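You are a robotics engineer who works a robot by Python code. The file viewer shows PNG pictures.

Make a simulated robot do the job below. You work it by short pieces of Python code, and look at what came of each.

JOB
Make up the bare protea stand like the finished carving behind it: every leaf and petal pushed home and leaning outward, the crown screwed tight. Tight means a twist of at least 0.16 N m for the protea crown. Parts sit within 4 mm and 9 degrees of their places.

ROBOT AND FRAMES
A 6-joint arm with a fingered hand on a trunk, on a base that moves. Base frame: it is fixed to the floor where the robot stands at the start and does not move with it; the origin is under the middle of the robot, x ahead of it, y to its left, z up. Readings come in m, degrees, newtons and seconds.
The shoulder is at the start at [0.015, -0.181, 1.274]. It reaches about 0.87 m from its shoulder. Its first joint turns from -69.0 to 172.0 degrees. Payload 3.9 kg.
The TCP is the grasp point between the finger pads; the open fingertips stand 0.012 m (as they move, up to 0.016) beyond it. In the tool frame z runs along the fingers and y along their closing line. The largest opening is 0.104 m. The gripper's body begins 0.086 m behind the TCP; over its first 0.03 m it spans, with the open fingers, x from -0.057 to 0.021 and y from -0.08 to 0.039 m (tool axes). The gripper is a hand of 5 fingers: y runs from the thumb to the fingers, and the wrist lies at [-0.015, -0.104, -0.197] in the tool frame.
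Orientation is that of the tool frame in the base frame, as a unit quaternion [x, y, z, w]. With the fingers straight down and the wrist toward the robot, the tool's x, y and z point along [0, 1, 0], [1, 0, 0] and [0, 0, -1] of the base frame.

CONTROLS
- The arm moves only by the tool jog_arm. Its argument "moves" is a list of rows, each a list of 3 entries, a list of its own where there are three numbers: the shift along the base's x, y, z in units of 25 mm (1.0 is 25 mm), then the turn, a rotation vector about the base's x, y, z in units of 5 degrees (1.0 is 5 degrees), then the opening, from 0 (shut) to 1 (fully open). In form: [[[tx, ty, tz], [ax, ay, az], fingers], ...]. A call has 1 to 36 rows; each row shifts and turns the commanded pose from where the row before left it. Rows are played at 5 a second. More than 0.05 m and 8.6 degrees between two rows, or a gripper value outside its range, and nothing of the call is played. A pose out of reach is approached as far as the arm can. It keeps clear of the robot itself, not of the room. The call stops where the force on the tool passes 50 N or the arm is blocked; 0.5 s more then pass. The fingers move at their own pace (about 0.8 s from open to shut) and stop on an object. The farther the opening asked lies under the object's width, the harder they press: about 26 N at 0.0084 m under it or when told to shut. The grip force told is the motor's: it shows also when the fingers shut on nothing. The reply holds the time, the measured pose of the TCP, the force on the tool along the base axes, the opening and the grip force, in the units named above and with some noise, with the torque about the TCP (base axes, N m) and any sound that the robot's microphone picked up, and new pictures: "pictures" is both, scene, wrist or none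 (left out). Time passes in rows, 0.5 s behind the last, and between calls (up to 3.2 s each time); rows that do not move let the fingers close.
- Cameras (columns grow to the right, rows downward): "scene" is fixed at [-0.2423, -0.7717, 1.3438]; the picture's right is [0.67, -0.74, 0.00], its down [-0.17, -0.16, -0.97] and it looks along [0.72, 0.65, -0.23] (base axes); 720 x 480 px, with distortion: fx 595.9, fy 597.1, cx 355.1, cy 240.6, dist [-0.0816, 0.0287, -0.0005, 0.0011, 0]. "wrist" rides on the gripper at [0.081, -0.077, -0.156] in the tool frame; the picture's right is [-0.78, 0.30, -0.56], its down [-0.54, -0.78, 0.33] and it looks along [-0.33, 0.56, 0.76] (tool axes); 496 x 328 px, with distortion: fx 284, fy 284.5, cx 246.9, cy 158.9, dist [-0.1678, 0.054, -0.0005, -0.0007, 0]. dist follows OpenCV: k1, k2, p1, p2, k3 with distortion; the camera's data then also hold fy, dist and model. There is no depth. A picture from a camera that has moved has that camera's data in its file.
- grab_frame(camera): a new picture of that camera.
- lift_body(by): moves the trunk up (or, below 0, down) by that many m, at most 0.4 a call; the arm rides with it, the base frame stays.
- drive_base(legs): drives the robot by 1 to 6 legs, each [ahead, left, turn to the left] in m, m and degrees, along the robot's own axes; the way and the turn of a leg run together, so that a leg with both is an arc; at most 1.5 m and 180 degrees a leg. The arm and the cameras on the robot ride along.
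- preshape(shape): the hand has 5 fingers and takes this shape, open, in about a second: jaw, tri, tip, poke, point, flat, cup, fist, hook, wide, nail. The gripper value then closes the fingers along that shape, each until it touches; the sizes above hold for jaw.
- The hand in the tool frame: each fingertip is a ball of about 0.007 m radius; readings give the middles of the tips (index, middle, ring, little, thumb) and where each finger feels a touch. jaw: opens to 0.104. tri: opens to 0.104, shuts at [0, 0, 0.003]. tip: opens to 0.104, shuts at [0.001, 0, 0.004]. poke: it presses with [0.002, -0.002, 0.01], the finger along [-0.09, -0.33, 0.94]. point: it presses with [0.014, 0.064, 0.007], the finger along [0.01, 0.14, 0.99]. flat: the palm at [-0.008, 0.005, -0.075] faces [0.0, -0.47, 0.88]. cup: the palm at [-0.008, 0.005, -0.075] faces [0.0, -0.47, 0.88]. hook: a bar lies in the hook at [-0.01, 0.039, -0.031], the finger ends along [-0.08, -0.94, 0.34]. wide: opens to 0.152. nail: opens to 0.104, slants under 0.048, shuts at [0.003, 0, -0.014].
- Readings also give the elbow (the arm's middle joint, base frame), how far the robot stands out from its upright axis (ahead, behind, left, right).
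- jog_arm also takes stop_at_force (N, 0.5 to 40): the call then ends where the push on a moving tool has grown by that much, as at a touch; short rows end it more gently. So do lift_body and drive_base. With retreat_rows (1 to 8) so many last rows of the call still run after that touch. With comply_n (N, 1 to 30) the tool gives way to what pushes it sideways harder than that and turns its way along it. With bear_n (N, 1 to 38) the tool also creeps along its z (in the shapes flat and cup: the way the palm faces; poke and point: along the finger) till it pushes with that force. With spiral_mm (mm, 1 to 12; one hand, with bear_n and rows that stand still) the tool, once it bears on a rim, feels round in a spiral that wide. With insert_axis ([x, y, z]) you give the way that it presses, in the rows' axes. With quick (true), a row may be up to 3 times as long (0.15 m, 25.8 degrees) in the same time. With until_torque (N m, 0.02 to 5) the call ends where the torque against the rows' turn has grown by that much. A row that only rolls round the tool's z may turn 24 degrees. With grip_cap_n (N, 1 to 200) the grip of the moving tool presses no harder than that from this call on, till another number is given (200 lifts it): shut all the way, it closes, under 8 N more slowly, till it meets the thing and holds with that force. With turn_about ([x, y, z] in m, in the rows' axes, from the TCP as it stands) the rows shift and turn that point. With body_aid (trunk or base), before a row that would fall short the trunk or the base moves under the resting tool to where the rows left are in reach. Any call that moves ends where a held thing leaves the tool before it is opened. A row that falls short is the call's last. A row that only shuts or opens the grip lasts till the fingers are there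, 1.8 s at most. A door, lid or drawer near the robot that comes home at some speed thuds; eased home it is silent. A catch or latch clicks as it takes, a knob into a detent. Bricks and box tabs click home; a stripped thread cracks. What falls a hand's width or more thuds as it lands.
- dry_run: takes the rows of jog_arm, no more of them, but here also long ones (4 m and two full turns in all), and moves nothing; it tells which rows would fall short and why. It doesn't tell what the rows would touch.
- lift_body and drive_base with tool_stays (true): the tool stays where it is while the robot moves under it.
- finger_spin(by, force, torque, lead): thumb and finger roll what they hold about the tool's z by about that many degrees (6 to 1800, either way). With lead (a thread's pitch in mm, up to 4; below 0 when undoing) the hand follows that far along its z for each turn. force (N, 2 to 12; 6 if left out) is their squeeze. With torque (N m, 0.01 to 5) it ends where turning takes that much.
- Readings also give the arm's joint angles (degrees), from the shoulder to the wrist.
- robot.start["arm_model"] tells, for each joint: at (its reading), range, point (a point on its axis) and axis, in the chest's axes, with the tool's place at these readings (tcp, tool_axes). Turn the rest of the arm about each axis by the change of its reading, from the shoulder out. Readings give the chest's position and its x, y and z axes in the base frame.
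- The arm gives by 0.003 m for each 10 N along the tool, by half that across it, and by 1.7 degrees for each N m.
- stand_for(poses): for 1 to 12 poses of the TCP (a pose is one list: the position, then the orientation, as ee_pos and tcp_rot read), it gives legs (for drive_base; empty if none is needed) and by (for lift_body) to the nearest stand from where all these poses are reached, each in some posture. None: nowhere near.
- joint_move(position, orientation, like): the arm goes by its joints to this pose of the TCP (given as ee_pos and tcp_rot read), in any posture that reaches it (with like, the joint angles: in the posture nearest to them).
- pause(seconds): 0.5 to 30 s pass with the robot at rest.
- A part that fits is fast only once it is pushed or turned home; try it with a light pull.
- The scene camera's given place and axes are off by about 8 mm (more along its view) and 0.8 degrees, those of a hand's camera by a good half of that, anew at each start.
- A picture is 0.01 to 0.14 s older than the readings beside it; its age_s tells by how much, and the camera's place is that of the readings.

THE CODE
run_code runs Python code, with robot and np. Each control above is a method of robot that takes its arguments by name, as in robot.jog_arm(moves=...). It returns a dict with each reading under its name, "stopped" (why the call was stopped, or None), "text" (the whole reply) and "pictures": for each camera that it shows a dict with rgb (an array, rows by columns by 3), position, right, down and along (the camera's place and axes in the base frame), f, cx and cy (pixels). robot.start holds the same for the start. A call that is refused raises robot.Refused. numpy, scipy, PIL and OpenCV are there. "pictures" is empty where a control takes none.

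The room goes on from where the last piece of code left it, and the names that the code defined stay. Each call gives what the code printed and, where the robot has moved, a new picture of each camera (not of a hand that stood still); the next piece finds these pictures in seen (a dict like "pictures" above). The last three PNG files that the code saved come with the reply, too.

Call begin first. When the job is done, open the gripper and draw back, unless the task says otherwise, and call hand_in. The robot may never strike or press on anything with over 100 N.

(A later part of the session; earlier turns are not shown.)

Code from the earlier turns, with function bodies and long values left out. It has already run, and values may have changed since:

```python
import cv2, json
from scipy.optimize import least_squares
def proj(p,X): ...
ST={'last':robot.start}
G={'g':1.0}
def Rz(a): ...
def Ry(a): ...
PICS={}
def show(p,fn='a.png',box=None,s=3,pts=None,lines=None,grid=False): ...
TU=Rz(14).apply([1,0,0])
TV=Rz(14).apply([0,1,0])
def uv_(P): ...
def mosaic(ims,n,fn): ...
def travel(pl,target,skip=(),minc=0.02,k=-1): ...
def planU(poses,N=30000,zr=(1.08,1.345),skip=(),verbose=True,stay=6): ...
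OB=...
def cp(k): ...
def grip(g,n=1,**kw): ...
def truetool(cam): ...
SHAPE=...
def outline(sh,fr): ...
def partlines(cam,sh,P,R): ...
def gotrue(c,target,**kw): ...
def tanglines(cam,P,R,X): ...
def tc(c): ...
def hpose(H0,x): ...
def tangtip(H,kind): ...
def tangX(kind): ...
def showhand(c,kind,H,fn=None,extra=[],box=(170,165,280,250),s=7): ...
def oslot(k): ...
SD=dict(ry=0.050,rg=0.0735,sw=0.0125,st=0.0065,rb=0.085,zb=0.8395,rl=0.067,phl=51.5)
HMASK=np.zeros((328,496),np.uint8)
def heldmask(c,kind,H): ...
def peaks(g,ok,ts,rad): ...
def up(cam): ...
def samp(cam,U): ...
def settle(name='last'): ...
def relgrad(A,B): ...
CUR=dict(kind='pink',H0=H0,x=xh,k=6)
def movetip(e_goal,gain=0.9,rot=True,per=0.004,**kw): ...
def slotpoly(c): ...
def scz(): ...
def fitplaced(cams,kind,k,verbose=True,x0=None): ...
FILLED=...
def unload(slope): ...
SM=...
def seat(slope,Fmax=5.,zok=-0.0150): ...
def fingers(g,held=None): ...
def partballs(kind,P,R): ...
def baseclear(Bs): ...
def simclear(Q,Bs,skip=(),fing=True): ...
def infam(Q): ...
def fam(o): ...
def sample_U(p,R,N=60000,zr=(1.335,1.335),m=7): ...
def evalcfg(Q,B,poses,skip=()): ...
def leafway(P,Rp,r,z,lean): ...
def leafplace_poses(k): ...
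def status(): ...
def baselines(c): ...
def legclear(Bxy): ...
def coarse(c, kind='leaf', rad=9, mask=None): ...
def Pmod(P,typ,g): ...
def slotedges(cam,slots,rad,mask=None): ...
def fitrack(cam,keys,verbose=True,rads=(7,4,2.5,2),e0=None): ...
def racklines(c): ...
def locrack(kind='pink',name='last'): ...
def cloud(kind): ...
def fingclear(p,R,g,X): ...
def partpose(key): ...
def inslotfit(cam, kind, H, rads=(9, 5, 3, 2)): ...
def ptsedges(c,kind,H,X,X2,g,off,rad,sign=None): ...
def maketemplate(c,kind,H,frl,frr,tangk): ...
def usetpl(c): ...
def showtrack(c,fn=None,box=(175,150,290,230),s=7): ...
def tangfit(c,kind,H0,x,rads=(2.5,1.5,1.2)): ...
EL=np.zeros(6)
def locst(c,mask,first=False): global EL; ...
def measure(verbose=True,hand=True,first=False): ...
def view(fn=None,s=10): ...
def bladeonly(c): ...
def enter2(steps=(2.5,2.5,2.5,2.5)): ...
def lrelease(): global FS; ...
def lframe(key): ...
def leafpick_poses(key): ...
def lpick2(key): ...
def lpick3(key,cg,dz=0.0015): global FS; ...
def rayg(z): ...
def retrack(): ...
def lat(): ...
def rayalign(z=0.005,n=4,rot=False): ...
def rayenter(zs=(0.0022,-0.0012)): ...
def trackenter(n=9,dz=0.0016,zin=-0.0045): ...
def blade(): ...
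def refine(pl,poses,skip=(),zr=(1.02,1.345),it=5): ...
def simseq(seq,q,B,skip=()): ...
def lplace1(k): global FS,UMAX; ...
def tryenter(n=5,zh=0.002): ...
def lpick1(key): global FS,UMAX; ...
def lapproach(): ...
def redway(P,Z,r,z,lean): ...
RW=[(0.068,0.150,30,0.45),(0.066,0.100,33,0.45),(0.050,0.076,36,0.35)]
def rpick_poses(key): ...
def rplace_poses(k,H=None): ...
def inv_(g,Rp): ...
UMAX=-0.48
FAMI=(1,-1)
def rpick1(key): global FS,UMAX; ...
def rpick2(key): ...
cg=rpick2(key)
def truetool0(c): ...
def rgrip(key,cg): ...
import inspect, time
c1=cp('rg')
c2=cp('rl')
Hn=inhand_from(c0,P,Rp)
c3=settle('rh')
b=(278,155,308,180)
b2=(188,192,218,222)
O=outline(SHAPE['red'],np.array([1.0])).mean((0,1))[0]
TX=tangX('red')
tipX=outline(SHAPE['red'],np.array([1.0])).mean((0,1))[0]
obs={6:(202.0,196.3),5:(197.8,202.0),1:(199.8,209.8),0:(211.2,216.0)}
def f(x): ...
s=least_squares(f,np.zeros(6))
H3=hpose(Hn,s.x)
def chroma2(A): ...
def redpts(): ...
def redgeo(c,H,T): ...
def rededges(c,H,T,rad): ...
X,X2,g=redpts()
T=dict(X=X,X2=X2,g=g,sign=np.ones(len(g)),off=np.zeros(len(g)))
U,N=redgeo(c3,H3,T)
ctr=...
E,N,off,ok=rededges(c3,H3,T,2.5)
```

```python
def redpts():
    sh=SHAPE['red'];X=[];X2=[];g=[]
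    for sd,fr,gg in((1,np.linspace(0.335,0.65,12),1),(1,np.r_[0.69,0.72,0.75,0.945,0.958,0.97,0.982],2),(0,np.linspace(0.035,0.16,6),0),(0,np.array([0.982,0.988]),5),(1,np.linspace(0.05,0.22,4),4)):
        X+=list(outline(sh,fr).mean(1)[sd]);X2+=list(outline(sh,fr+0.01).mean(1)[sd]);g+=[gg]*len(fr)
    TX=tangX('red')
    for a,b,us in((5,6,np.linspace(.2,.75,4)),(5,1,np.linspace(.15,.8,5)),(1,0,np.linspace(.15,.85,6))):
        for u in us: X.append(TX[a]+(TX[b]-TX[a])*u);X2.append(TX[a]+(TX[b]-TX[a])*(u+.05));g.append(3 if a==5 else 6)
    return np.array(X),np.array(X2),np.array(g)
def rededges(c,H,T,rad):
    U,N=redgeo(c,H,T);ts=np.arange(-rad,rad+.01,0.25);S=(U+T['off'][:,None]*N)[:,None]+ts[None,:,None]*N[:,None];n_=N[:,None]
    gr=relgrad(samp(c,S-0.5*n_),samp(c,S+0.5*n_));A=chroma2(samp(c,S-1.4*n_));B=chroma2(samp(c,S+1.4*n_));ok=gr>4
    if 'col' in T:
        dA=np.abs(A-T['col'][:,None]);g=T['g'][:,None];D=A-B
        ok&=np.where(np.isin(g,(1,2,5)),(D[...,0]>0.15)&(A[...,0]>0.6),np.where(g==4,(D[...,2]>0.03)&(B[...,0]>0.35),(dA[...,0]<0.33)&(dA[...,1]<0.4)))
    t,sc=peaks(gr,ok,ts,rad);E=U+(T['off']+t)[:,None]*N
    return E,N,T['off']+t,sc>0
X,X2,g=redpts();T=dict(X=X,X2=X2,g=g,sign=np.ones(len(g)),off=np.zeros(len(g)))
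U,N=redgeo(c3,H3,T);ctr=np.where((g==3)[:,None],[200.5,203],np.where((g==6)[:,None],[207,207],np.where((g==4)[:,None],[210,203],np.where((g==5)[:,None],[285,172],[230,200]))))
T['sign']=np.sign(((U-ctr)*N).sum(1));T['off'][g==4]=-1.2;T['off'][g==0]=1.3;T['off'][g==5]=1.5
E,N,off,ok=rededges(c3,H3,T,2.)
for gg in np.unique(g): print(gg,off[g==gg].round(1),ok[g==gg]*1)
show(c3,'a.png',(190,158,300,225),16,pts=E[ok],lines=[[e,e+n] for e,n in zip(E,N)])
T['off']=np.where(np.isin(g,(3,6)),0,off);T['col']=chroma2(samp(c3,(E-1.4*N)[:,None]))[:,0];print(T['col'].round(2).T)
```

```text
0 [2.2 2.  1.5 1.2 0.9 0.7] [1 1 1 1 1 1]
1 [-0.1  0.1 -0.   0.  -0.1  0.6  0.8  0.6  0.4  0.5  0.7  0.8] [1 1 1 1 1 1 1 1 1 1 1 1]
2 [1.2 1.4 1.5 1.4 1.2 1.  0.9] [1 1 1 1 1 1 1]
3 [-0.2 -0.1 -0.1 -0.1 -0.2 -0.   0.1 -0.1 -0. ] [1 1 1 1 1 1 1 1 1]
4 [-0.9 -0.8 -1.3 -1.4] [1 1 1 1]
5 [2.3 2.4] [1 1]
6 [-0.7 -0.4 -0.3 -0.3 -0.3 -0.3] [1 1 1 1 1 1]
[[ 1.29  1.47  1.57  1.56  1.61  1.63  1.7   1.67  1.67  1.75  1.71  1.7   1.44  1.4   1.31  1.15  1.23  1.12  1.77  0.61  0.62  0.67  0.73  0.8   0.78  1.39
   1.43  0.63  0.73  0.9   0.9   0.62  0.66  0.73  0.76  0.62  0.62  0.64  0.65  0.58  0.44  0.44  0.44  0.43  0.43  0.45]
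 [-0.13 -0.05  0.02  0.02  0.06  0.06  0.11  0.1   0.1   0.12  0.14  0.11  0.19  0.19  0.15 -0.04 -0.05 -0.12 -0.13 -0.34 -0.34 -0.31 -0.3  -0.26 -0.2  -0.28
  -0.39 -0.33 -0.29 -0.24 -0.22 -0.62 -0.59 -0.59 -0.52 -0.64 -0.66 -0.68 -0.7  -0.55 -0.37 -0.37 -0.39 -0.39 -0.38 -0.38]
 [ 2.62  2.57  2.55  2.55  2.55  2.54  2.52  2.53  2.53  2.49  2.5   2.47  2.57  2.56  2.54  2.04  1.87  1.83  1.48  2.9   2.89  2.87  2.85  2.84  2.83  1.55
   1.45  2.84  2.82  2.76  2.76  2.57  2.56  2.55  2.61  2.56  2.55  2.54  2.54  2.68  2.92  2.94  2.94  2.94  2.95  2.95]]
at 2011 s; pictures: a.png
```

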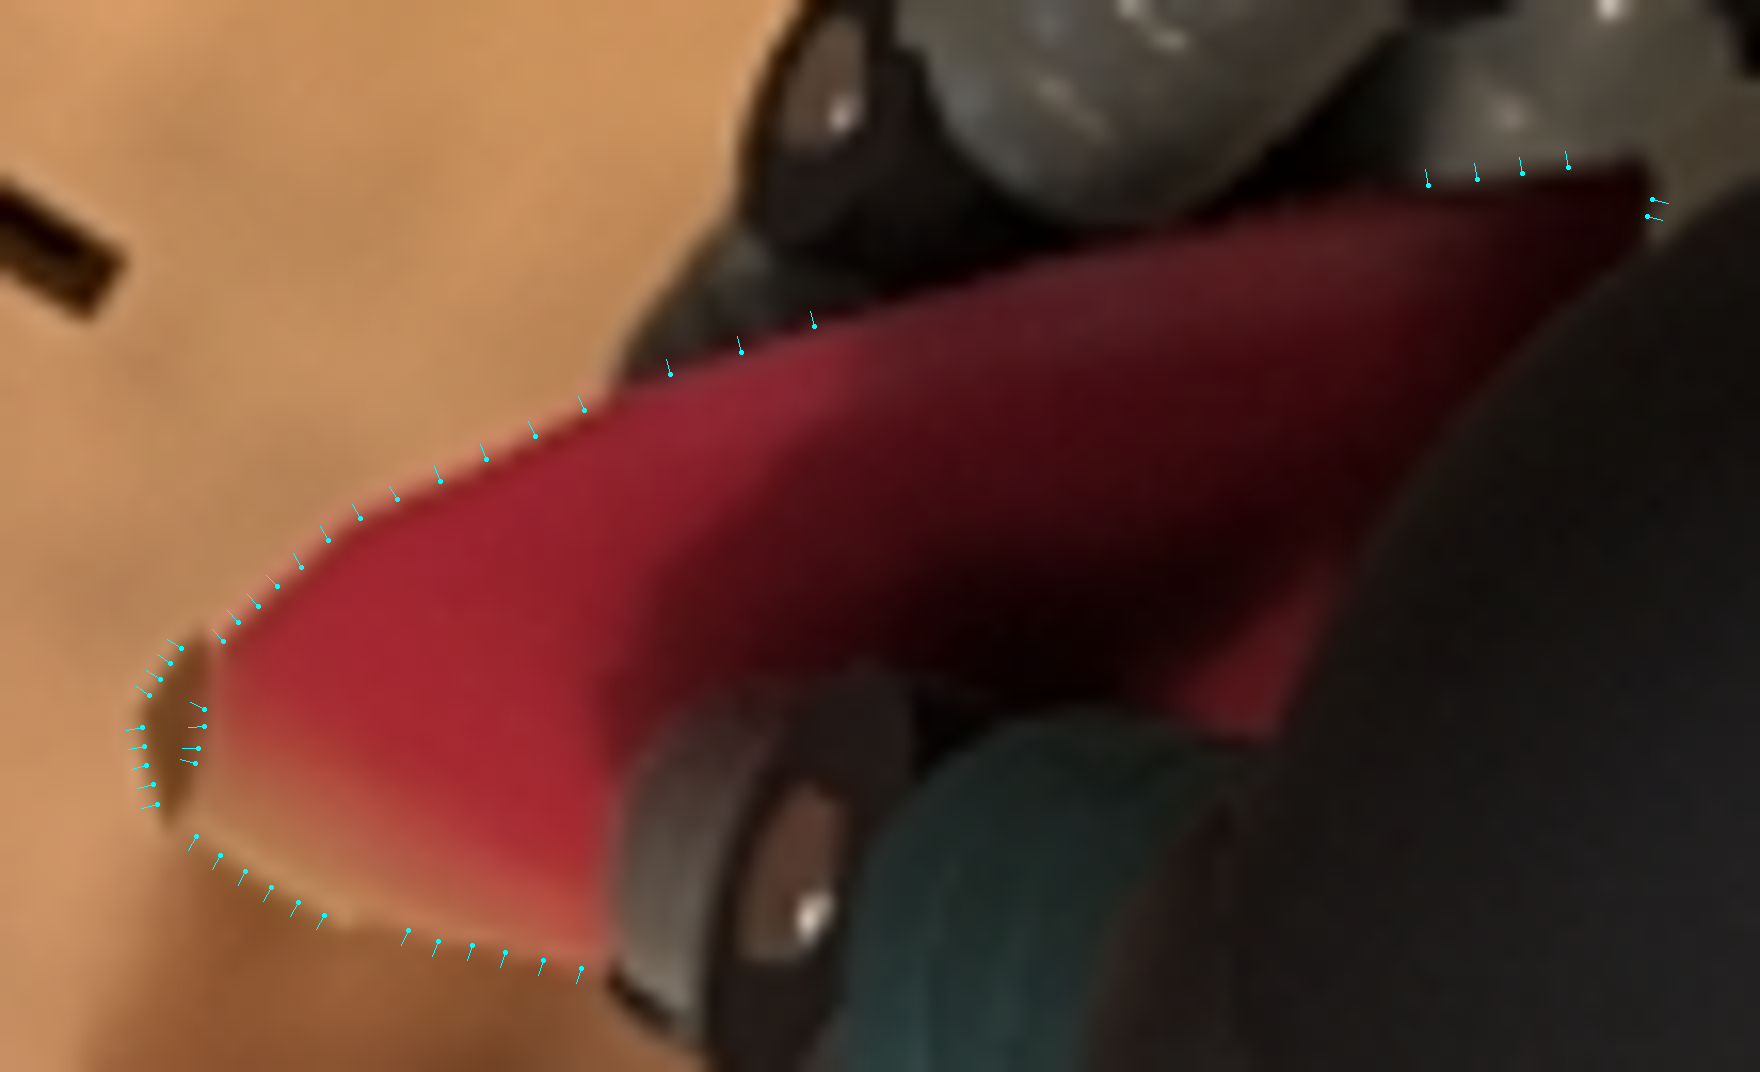

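```python
TR=T;TR['off'][g==6]=-0.2
RSIG=np.array([4,4,1.5,.8,.6,.5])
def redscore(c,H,use):
    T=TR;U,N=redgeo(c,H,T);S=(U+T['off'][:,None]*N)[:,None];n_=N[:,None]
    A=chroma2(samp(c,S-1.3*n_))[:,0];B=chroma2(samp(c,S+1.3*n_))[:,0];g=T['g'];dA=np.abs(A-T['col']);D=A-B
    s=np.where(np.isin(g,(1,2,5)),np.clip(D[:,0],0,0.9),np.where(g==4,np.clip(D[:,2]*3,0,.5)*(B[:,0]>0.35),np.clip(np.linalg.norm(D,axis=1),0,.5)*((dA[:,0]<0.33)&(dA[:,1]<0.4))))
    return s[use].sum()
def redtrack(c,H0,x,slot=None,wide=0,tang=True,rads=(2.5,1.5,1.2)):
    T=TR;x=np.array(x,float);g=T['g'];use=np.ones(len(g),bool) if tang else ~np.isin(g,(3,4));up(c)
    if wide:
        gr=np.arange(-wide,wide+.01,0.5);best=max(((redscore(c,hpose(H0,x+[a,b,0,0,0,0]),use)-0.02*(a*a+b*b),a,b) for a in gr for b in gr));x[:2]+=best[1:]
    w=np.where(np.isin(g,(2,5)),0.5,np.where(g==3,0.25,0.35))
    for rad in rads:
        E,N,off,ok=rededges(c,hpose(H0,x),T,rad);ok&=use
        if slot is not None: ok&=np.array([cv2.pointPolygonTest(slot.astype(np.float32),tuple(map(float,e+n)),True)<-0.8 or gg in(1,2,5,0,4) for e,n,gg in zip(E,N,g)])
        def f(x):
            U,_=redgeo(c,hpose(H0,x),T);return np.r_[((((U-E)*N).sum(1)+T['off'])/w)[ok],np.tile(x/RSIG/5,25)]
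        s=least_squares(f,x,loss='cauchy');x=s.x
    inl=np.abs(s.fun[:-150])<1.8;CUR['E']=E[ok][inl];CUR['ng']=np.bincount(g[ok][inl],minlength=7);return x,inl.sum()/use.sum()
for nm,c,tg in(('cg',cg,False),('c1',c1,False),('c2',c2,True),('c3',c3,True)):
    t0=time.time();x,q=redtrack(c,Hn,np.zeros(6),wide=5,tang=tg);print(nm,x.round(1),round(q,2),CUR['ng'],(tangtip(hpose(Hn,x),'red')*1000).round(1),round(time.time()-t0,1))
CUR['H0']=Hn;CUR['x']=x
measure_old=measure
def measure(verbose=True,hand=True,first=False,wide=0):
    kind='red';c=settle();S,az=oslot(CUR['k']);q=1
    if first or wide: CUR['x'],q=redtrack(c,CUR['H0'],CUR['x'],wide=wide or 5)
    H=hpose(CUR['H0'],CUR['x']);c=locst(c,cv2.dilate(heldmask(c,kind,H),np.ones((3,3),np.uint8)),first)
    x,q=redtrack(c,CUR['H0'],CUR['x'],slotpoly(c),tang=hand,wide=1.5);d=(tangtip(hpose(CUR['H0'],x),kind)-tangtip(H,kind))[:2]*1000
    if q>0.35: CUR['x']=x
    H=hpose(CUR['H0'],CUR['x'])
    p,R=truetool(c);tip=p+R.apply(tangtip(H,kind));Z=Rz(az);e=Z.inv().apply(tip-S);rv=np.degrees((Z.inv()*R*H[1]).as_rotvec())
    f=Z.inv().apply(ST['last']['mean force'])
    CUR.update(c=c,e=e,rv=rv,f=f,tool=(p,R),H=H,tip=tip,d=d,q=q)
    if verbose: print(' tip(r,t,z)',(e*1000).round(1),'rot',rv.round(1),'F',f.round(1),'|',d.round(1),'%.2f'%q,CUR.get('ng'),'| stand',c['q'],(EL[:3]*1000).round(1))
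    return e,rv
def retrack():
    c=settle();CUR['x'],q=redtrack(c,CUR['H0'],CUR['x'],wide=4);print('  retrack',CUR['x'].round(1),round(q,2),CUR['ng']);return c,q
for k in range(8): print(k,oslot(k)[0].round(3),round(oslot(k)[1],1))
print(FILLED, FAMI, UMAX)
```

```text
cg [-0.6  0.1 -0.5  0.1  0.4 -0.2] 0.94 [ 5 12  6  0  0  2  6] [ 0.4 15.7 79.4] 0.8
c1 [-0.4 -0.1 -0.4 -0.1  0.5 -0.2] 0.97 [ 6 12  6  0  0  2  6] [-0.1 15.6 79.4] 0.7
c2 [-1.  -0.1 -0.2 -0.2  0.4 -0.2] 0.83 [ 4 12  7  6  4  2  3] [-0.2 16.3 79.3] 0.9
c3 [-2.7 -1.4  0.3 -0.3  0.  -0.1] 1.0 [ 6 12  7  9  4  2  6] [-2.2 18.1 78.9] 1.0
0 [0.59  0.276 0.999] 50.6
1 [0.544 0.29  0.999] 95.6
2 [0.502 0.267 0.999] 140.6
3 [0.488 0.221 0.999] 185.6
4 [0.51  0.179 0.999] 230.6
5 [0.556 0.165 0.999] 275.6
6 [0.599 0.188 0.999] 320.6
7 [0.613 0.233 0.999] 365.6
{('pink', 6): True, ('pink', 7): True, ('pink', 0): True, ('pink', 1): True, ('pink', 2): True, ('pink', 3): True, ('pink', 4): True, ('pink', 5): True, ('leaf', 3): True, ('leaf', 2): True, ('leaf', 0): True, ('leaf', 1): True} (1, -1) -0.47
at 2011 s; pictures: none, as the robot has not moved
```

```python
H=hpose(CUR['H0'],CUR['x']);UMAX=-0.46;FS=fingers(0.03,('red',H))
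for k in range(8):
    t0=time.time();pl=planU(rplace_poses(k,H),zr=(1.1,1.345));print(k,None if pl is None else np.round(uv_(pl['B'][:2]),3),round(time.time()-t0,1))
```

```text
sc43 [-22. 116.   0.  72. -57.  74. 151.] [-0.    0.48 37.92  1.24] m21 sv0.071 cl0.022
0 [-0.477  0.375] 3.8
  sc43 [-30. 118.   0.  89. -60.  61. 136.] [-0.03  0.33 51.54  1.3 ] m20 sv0.076 cl0.022
1 [-0.541  0.236] 4.3
  sc43 [-12. 115.   0.  87. -65.  76.  86.] [-0.15  0.34 48.35  1.22] m24 sv0.071 cl0.022
2 [-0.656  0.274] 5.4
  sc43 [ -4. 121.   0. 101. -63.  75.  44.] [-0.13  0.29 38.59  1.18] m20 sv0.077 cl0.023
3 [-0.643  0.225] 5.5
  sc43 [ -1. 119.   0. 103. -64.  76. -10.] [-0.07  0.3  27.65  1.18] m20 sv0.072 cl0.023
4 [-0.583  0.217] 5.4
  sc44 [-11. 115.   0.  81. -63.  77. -75.] [-0.06  0.34 27.92  1.2 ] m23 sv0.071 cl0.023
5 [-0.561  0.252] 4.8
  sc44 [  -3.  114.    0.   70.  -62.   87. -127.] [ 0.01  0.38 30.73  1.15] m20 sv0.069 cl0.023
6 [-0.49   0.282] 4.5
  sc43 [ -10.  114.    0.   82.  -63.   78. -139.] [ 0.05  0.18 53.42  1.2 ] m22 sv0.069 cl0.023
7 [-0.5    0.076] 3.3
at 2011 s; pictures: none, as the robot has not moved
```

```python
def rplace1(k):
    global UMAX,FS
    kind='red';CUR['k']=k;H=hpose(CUR['H0'],CUR['x']);UMAX=-0.47;FS=fingers(0.03,(kind,H));poses=rplace_poses(k,H)
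    pl=planU(poses,zr=(1.1,1.345),stay=2);assert pl is not None
    travel(pl,poses[-1],minc=0.018);status();return pl
pl=rplace1(6)
measure(first=True);print(CUR['x'].round(1))
def standlines(c):
    L=[]
    for k in range(8):
        S,az=oslot(k);L.append(proj(c,S+Rz(az).apply([[a*SD['st']/2,b*SD['sw']/2,0] for a,b in((-1,-1),(-1,1),(1,1),(1,-1),(-1,-1))])))
    return L
c=CUR['c'];show(c,'a.png',(130,150,330,328),8,lines=standlines(c)+tanglines(tc(c),*CUR['H'],tangX('red')),pts=np.r_[CUR['E'],c['dbg'][1]])
```

```text
sc44 [  -3.  114.    0.   85.  -64.   82. -110.] [ 0.03  0.28 34.77  1.17] m20 sv0.070 cl0.023
route clearance 0.047 [('lift', 1.17), ('xy', [0.03, 0.28]), ('turn', 34.77), ('lift', 1.17)]
  left over [-0.0033  0.0142  0.0017] 0.7
t2021 p [0.6486 0.1475 1.1421] F [0.8, 0.1, -0.3] T [0.01, 0.0, 0.03] gap 0.0013 gf 9.4 J [-10.6, 128.1, 0.0, 68.9, -48.3, 86.5, -122.0] 
base [ 0.039  0.281 34.1    1.171] uv [-0.483  0.175] baseclear 0.106 arm clear 0.097 q [  -4.  125.    0.   73.  -53.   88. -119.] tcp [0.6486 0.1475 1.1421] fam True
  coarse [ 1.5 -0.5] 3.19
 tip(r,t,z) [30.4  5.2 69.6] rot [ 1.6 -0.7 -0.3] F [0.2 0.  0.1] | [ 0. -0.] 0.93 [ 6 12  7  8  2  2  6] | stand (78, 84) [0.5 1.6 0.1]
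[-3.3 -0.1 -0.6  0.1  0.   0.1]
at 2022 s; pictures: scene, wrist, a.png
```

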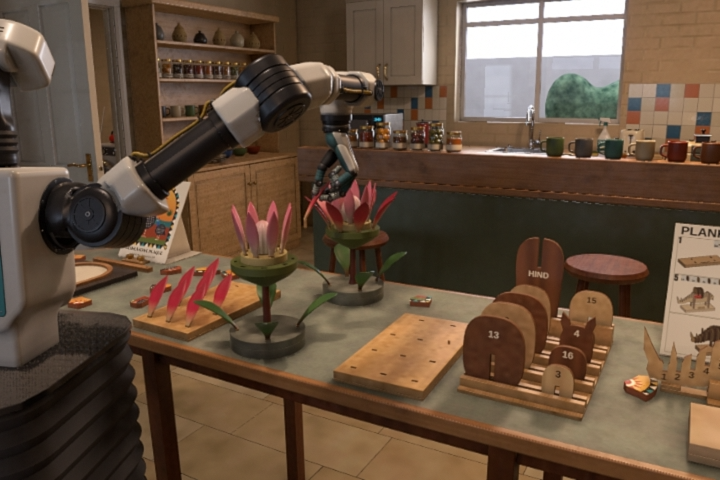

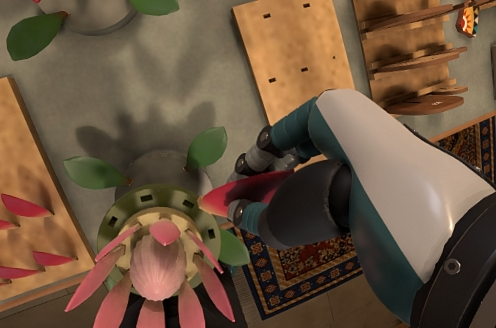

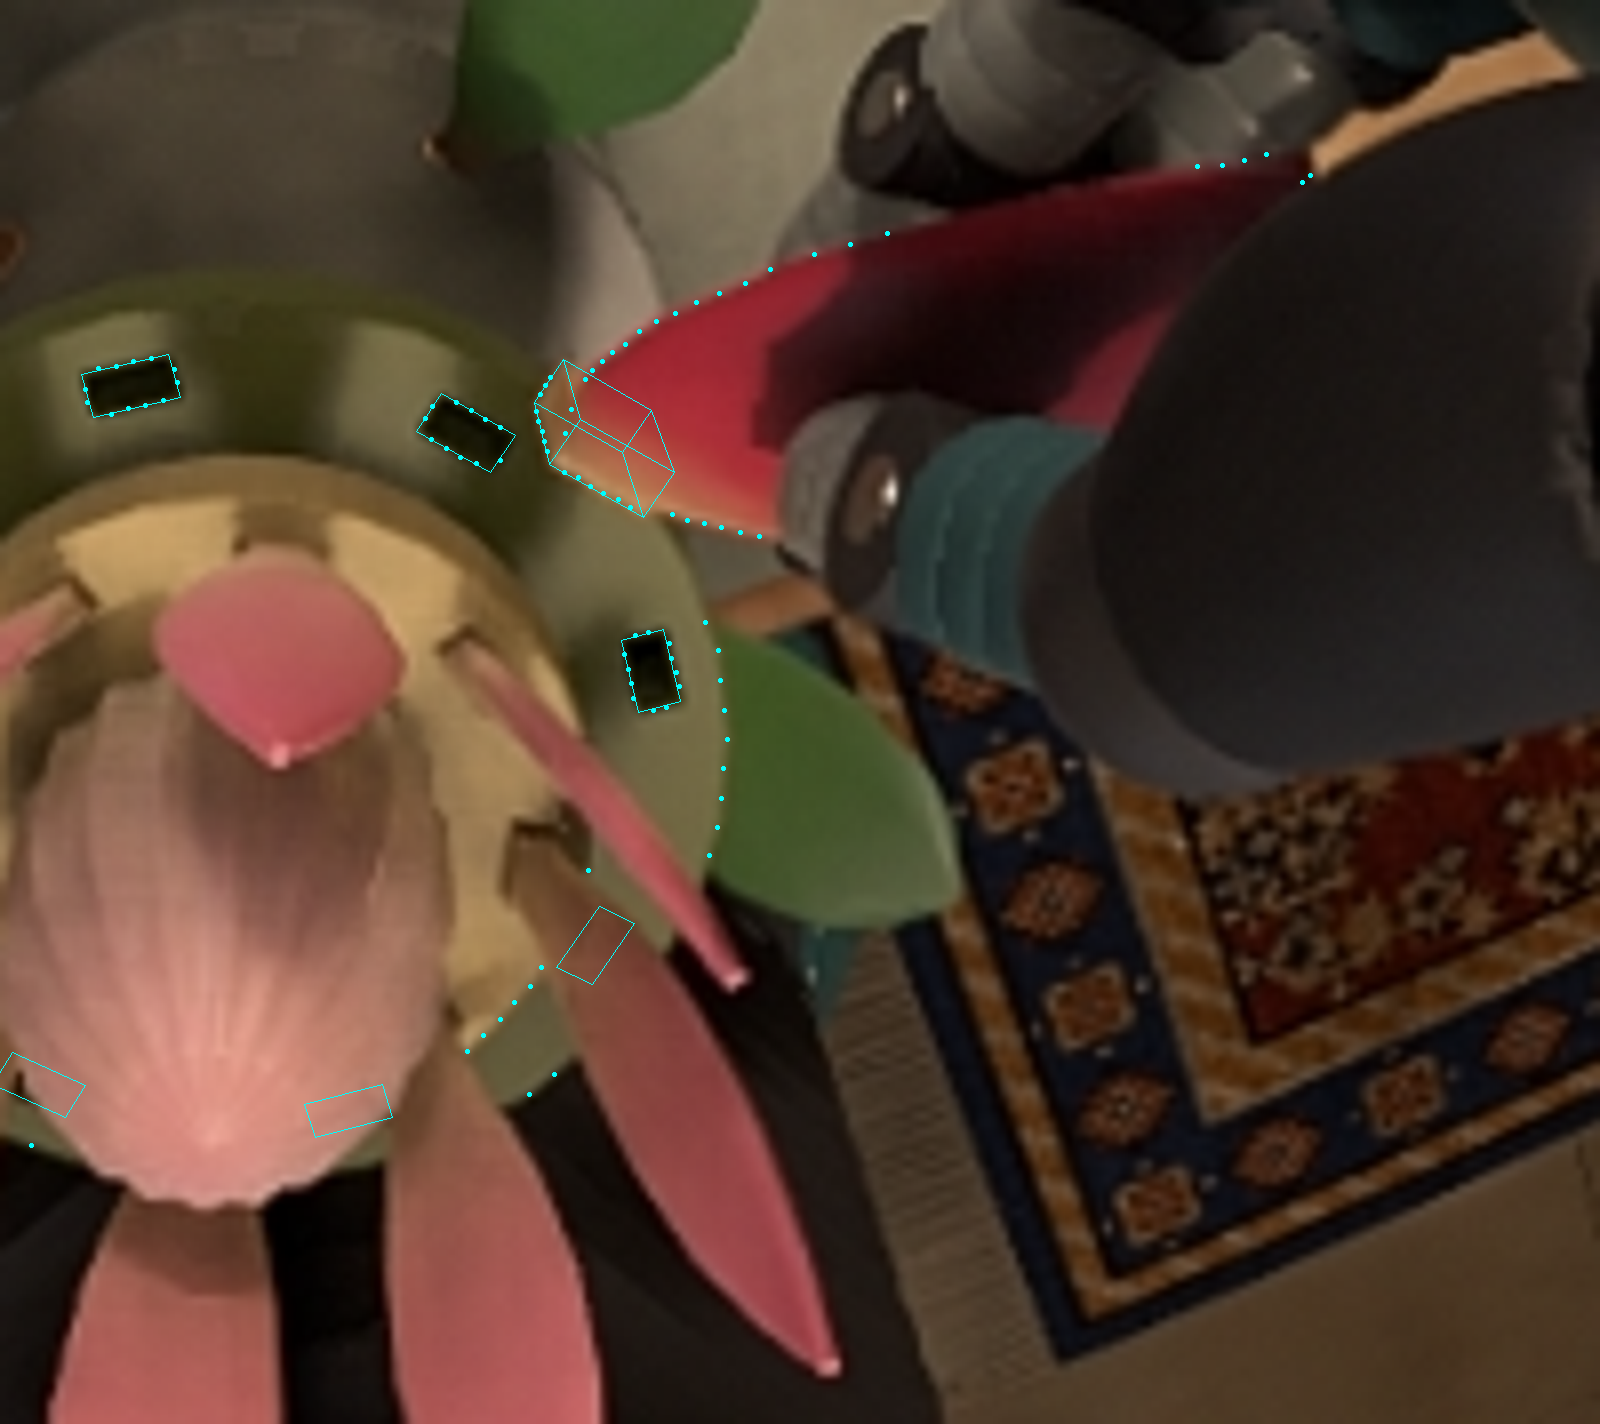

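```python
def view(fn=None,s=10):
    c=CUR['c'];kind=CUR['kind'];u=proj(c,CUR['tip']);H=CUR['H'];U=proj(tc(c),H[0]+H[1].apply(tangX(kind)))
    return show(c,fn,(u[0]-24,u[1]-20,u[0]+26,u[1]+24),s,lines=[slotpoly(c),U[[4,5,6,7,4]]],pts=CUR.get('E'))
def rapproach(first=True):
    if first: measure(first=True)
    assert CUR['q']>0.5
    r=movetip([0.010,0.002,0.035],stop_at_force=2,per=0.006);assert not r['stopped'];measure();i0=view()
    r=movetip([0.004,0.003,0.015],stop_at_force=2);assert not r['stopped'];measure();i1=view()
    r=movetip(rayg(0.005),rot=False,stop_at_force=2);assert not r['stopped'];measure();mosaic([i0,i1,view()],3,'a.png')
rapproach(False)
```

```text
tip(r,t,z) [11.9  1.4 35.4] rot [ 0.  -0.1  0.2] F [-0.3 -0.2 -0.5] | [-0.1 -0. ] 0.87 [ 6 12  7  3  4  2  6] | stand (68, 73) [-0.2  1.1 -0. ]
 tip(r,t,z) [ 4.5  3.  15.7] rot [ 0.1 -0.2  0.2] F [ 0.1 -0.4  0. ] | [0.1 0.1] 0.89 [ 6 12  7  4  4  2  6] | stand (58, 62) [0.2 1.9 1.1]
 tip(r,t,z) [1.8 2.4 4.9] rot [ 0.1 -0.2  0.5] F [-0.1 -0.2  0. ] | [0.  0.1] 0.96 [ 6 12  7  7  4  2  6] | stand (56, 60) [0.3 2.5 1. ]
at 2028 s; pictures: scene, wrist, a.png
```

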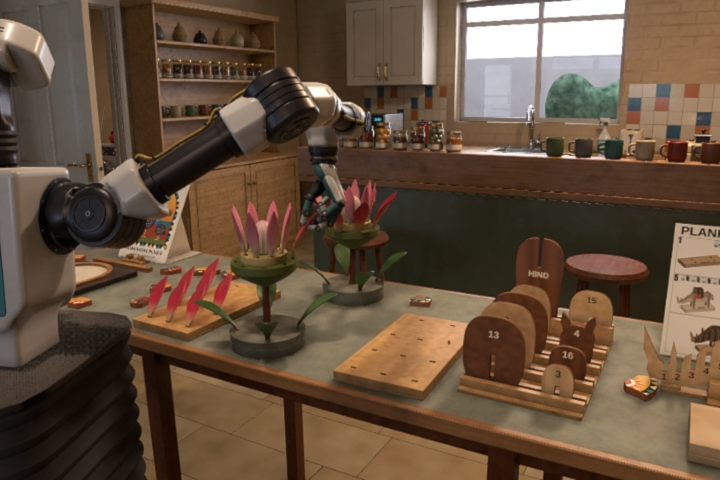

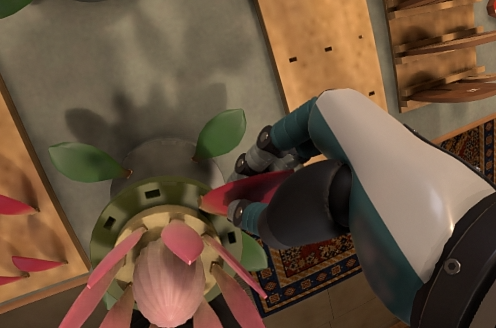

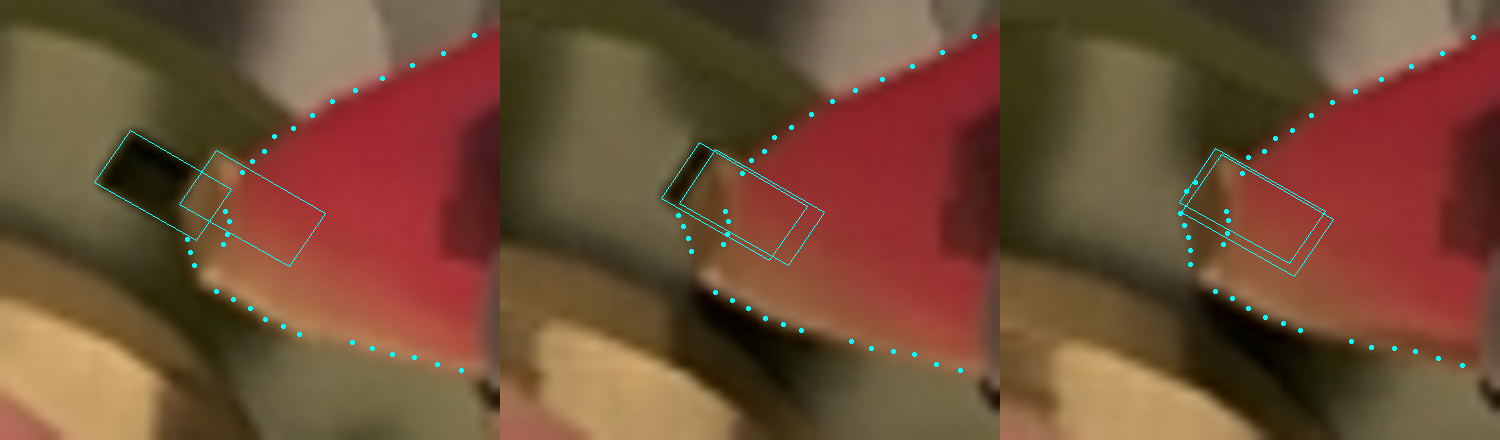

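```python
ok=tryenter(2);print(ok)
```

```text
tip(r,t,z) [1.2 1.4 1.6] rot [ 0.4 -0.6  0.8] F [-0.2 -0.1  0.1] | [0.4 0.3] 0.91 [ 6 12  7  7  2  2  6] | stand (56, 62) [0.7 1.6 1.3]
 tip(r,t,z) [1.8 0.  2.5] rot [ 0.4 -1.3  1.1] F [0.1 0.  0. ] | [-0.3  0.9] 0.87 [ 6 12  7  4  4  1  6] | stand (50, 58) [1.5 2.1 2. ]
 tip(r,t,z) [0.3 0.1 1.8] rot [ 0.3 -1.4  1. ] F [-0.2  0.2  0.3] | [-0.1  0. ] 0.87 [ 6 12  7  4  4  1  6] | stand (52, 57) [-0.9  1.7  1.3]
 tip(r,t,z) [ 0.5  0.6 -3.5] rot [ 0.7 -1.3  0.9] F [-0.2 -0.   0.1] | [ 0.6 -0.1] 1.00 [ 6 12  7  0  0  2  6] | stand (55, 60) [-0.   0.9  1.1]
  try 0 
 tip(r,t,z) [ 0.3  0.6 -7.8] rot [ 1.  -1.9  1.8] F [-0.1  0.2  0.2] | [0.1 0.3] 0.97 [ 6 12  7  0  0  1  6] | stand (55, 62) [-0.   1.7  0.5]
True
at 2035 s; pictures: scene, wrist, b.png
```

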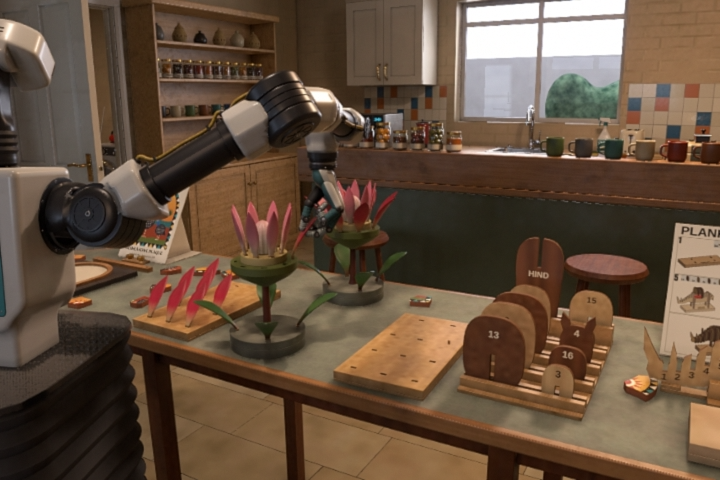

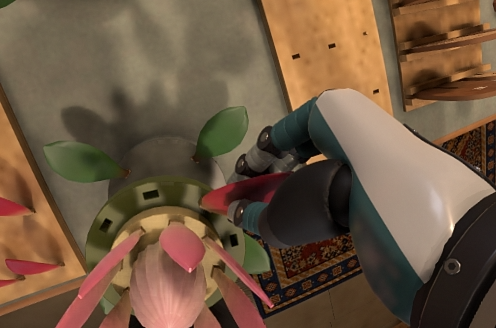

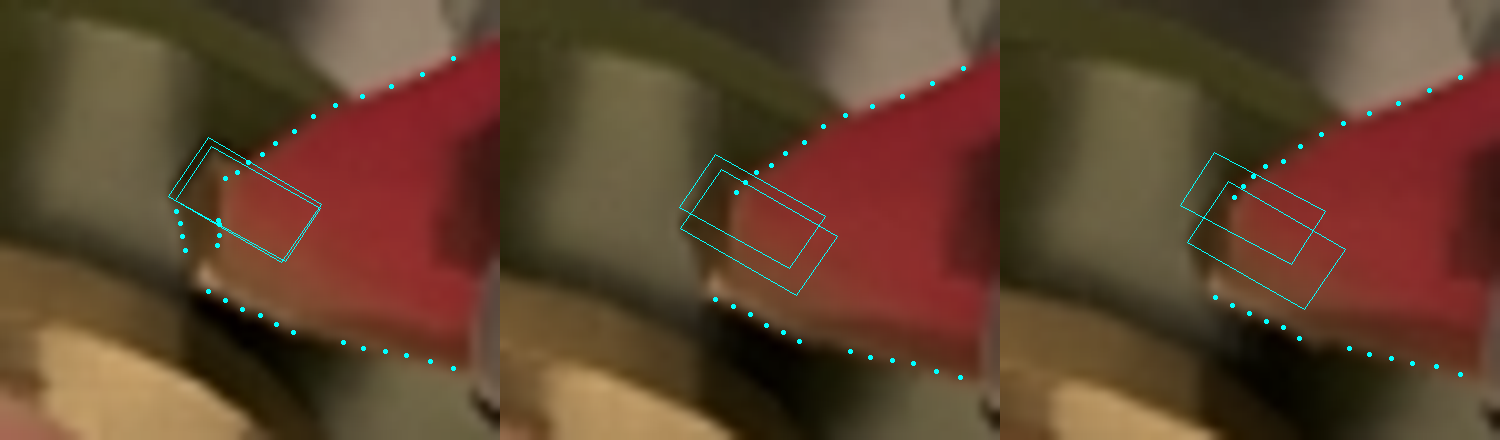

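```python
print(CUR['x'].round(1));ok=seat(0.45,4.5);print(ok,CUR['x'].round(1),CUR['rv'].round(1),ST['last']['finger_gap'],ST['last'].get('touch'))
```

```text
[-5.  -0.3 -2.5  0.4 -0.5  0.3]
[[  0.6   0.5   0.7   0.2   0.5   0.3   0.1  -0.    0.1]
 [  0.   -0.    0.1   0.5   0.3  -0.1   0.3   0.4  -0.9]
 [ -8.9 -10.4 -10.9 -11.6 -12.8 -14.1 -14.6 -14.6 -14.9]
 [  0.1   0.5  -0.1  -0.1   0.1   0.3   1.7   1.5   2.5]
 [ -0.1  -0.5  -0.4   0.1  -0.2  -0.3   0.2   0.1  -0.3]
 [ -0.    0.1  -0.2   0.2  -0.2   0.4   3.9   4.2   6.3]]
  seat F 6.3 z -14.9
False [-3.6 -0.7 -0.2 -0.4  0.1 -0.1] [-0.5 -0.5  0.1] 0.0015 [[0.0086, 0.0028, 0.0027], [-0.0082, 0.0017, 0.0026], None, None, [0.0005, -0.0031, 0.0023]]
at 2045 s; pictures: scene, wrist, a.png
```

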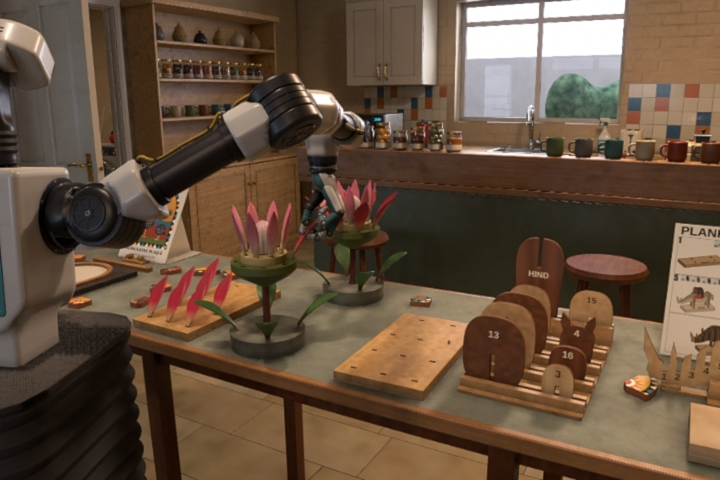

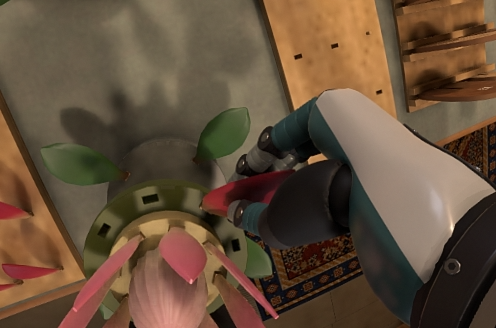

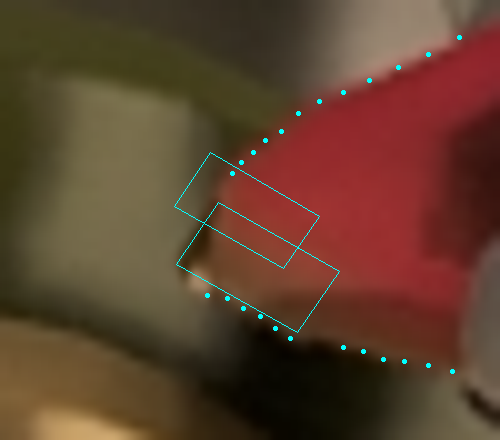

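```python
def rrelease():
    global FS
    k=CUR['k'];S,az=oslot(k);Z=Rz(az);unload(0);grip(0.3,3);FILLED[('red',k)]=True;OB[('pr',k)]=('s',partballs('red',S,Z*Ry(2)));FS=fingers(0.45);ims=[]
    for w in RW[::-1]:
        c=locst(settle(),heldmask(CUR['c'],'red',CUR['H']));ims.append(c)
        G['g']=w[3];r=gotrue(c,redway(S+[0,0,0.002],Z,*w[:3]),stop_at_force=2.5,per=0.006)
        if r['stopped']: print(r['stopped']);return False
    c=locst(settle(),HMASK);ims.append(c);x,ps=fitplaced(ims[1:],'red',k,x0=[0,0,0,0,2,0]);REDFIT[k]=x
    u=proj(c,S);mosaic([show(c,None,(u[0]-30,u[1]-70,u[0]+90,u[1]+25),6,lines=L) for L in([],partlines(c,SHAPE['red'],*ps))],2,'c.png');return True
REDFIT={}
print(rrelease());status()
```

```text
red 6 offset mm/deg [ 2.3 -0.1  3.1 -0.6  2.2 -1.2] [75, 74, 73] med 0.16
True
base [ 0.039  0.281 34.1    1.17 ] uv [-0.483  0.175] baseclear 0.106 arm clear 0.101 q [  -2.  128.    0.   76.  -58.   86. -118.] tcp [0.6512 0.1444 1.1501] fam True
at 2058 s; pictures: scene, wrist, c.png
```

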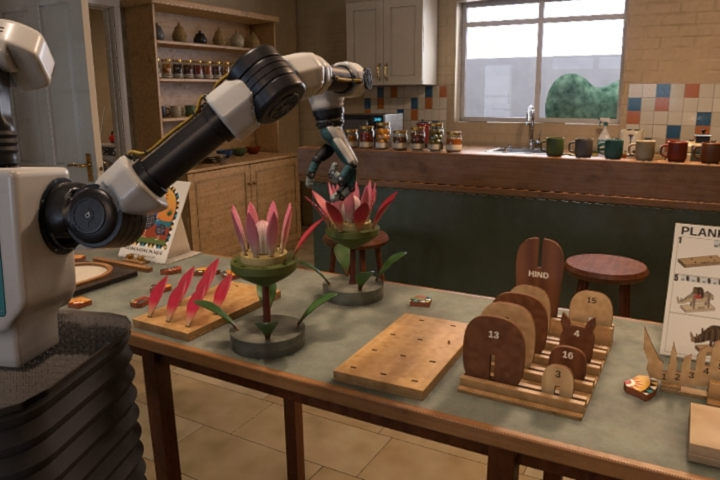

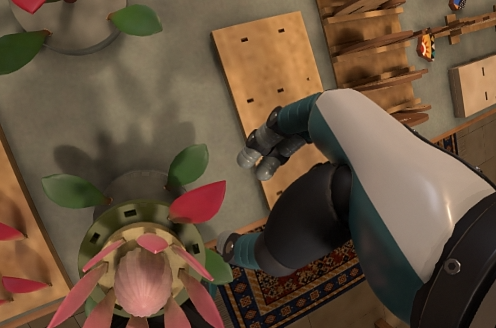

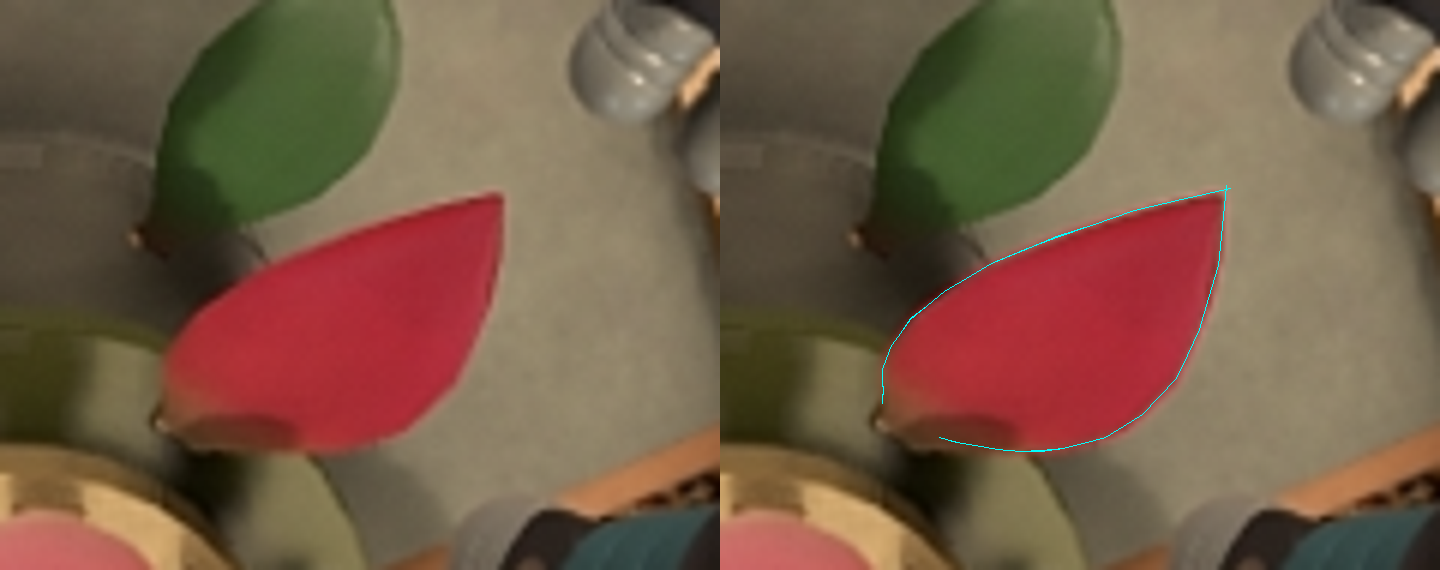

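```python
print(uv_(SM[:2]),[k for k in PICS]);print(OB['model'])
```

```text
(np.float64(-6.171220263782965e-05), np.float64(-0.000678473639362536)) ['w1', 'w2', 's2', 'w3', 'v0', 'v1', 'v2', 'v3', 'v4', 'v5', 'v6', 'v7', 'tmp', 'p1', 'p2', 'p3', 'w0', 'r1', 'r2', 'h_tip_50', 'h_tip_25', 'h_tip_4', 'h_tri_50', 'h_tri_25', 'h_tri_4', 'h_jaw_50', 'h_jaw_25', 'h_jaw_4', 'h_nail_50', 'h_nail_25', 'h_nail_4', 'c0', 'c1', 'last', 'c2', 'c3', 'c4', 'c5', 's', 'c6', 's3', 't', 'm1', 'm2', 'g0', 'hA', 'hB', 'i0', 't0', 't1', 't2', 't3', 't4', 't5', 't6', 't7', 'j0', 'k1', 'k2', 'now_s', 'now_w', 'held', 'high', 'hov', 'o1', 'o2', 'hs5', 'hs35', 'hs70', 'wr1', 'leg', 'b1', 'b2', 'lp0', 'lp1', 'lp2', 'lp3', 'lp4', 'lg', 'll', 'll2', 'll3', 'rg', 'rl', 'rh']
('p', np.float64(0.38214767625288615), np.float64(-0.013757327444144743), array([[0.1   , 0.1   , 0.1   , ..., 0.6181, 0.6191, 0.6201],
       [0.099 , 0.099 , 0.099 , ..., 0.618 , 0.619 , 0.62  ],
       [0.098 , 0.098 , 0.098 , ..., 0.6178, 0.6188, 0.6198],
       ...,
       [0.372 , 0.372 , 0.372 , ..., 0.691 , 0.6918, 0.6926],
       [0.373 , 0.373 , 0.373 , ..., 0.6916, 0.6924, 0.6932],
       [0.374 , 0.374 , 0.374 , ..., 0.6921, 0.693 , 0.6938]], shape=(800, 700)))
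at 2058 s; pictures: none, as the robot has not moved
```

```python
print(uv_(oslot(6)[0][:2]),TU,TV)
mosaic([show(cp(n),None,None,2) for n in('m1','m2','k1','k2')],2,'a.png')
```

```text
(np.float64(0.03729067866076345), np.float64(-0.051029625190873944)) [0.9703 0.2419 0.    ] [-0.2419  0.9703  0.    ]
at 2058 s; pictures: a.png
```

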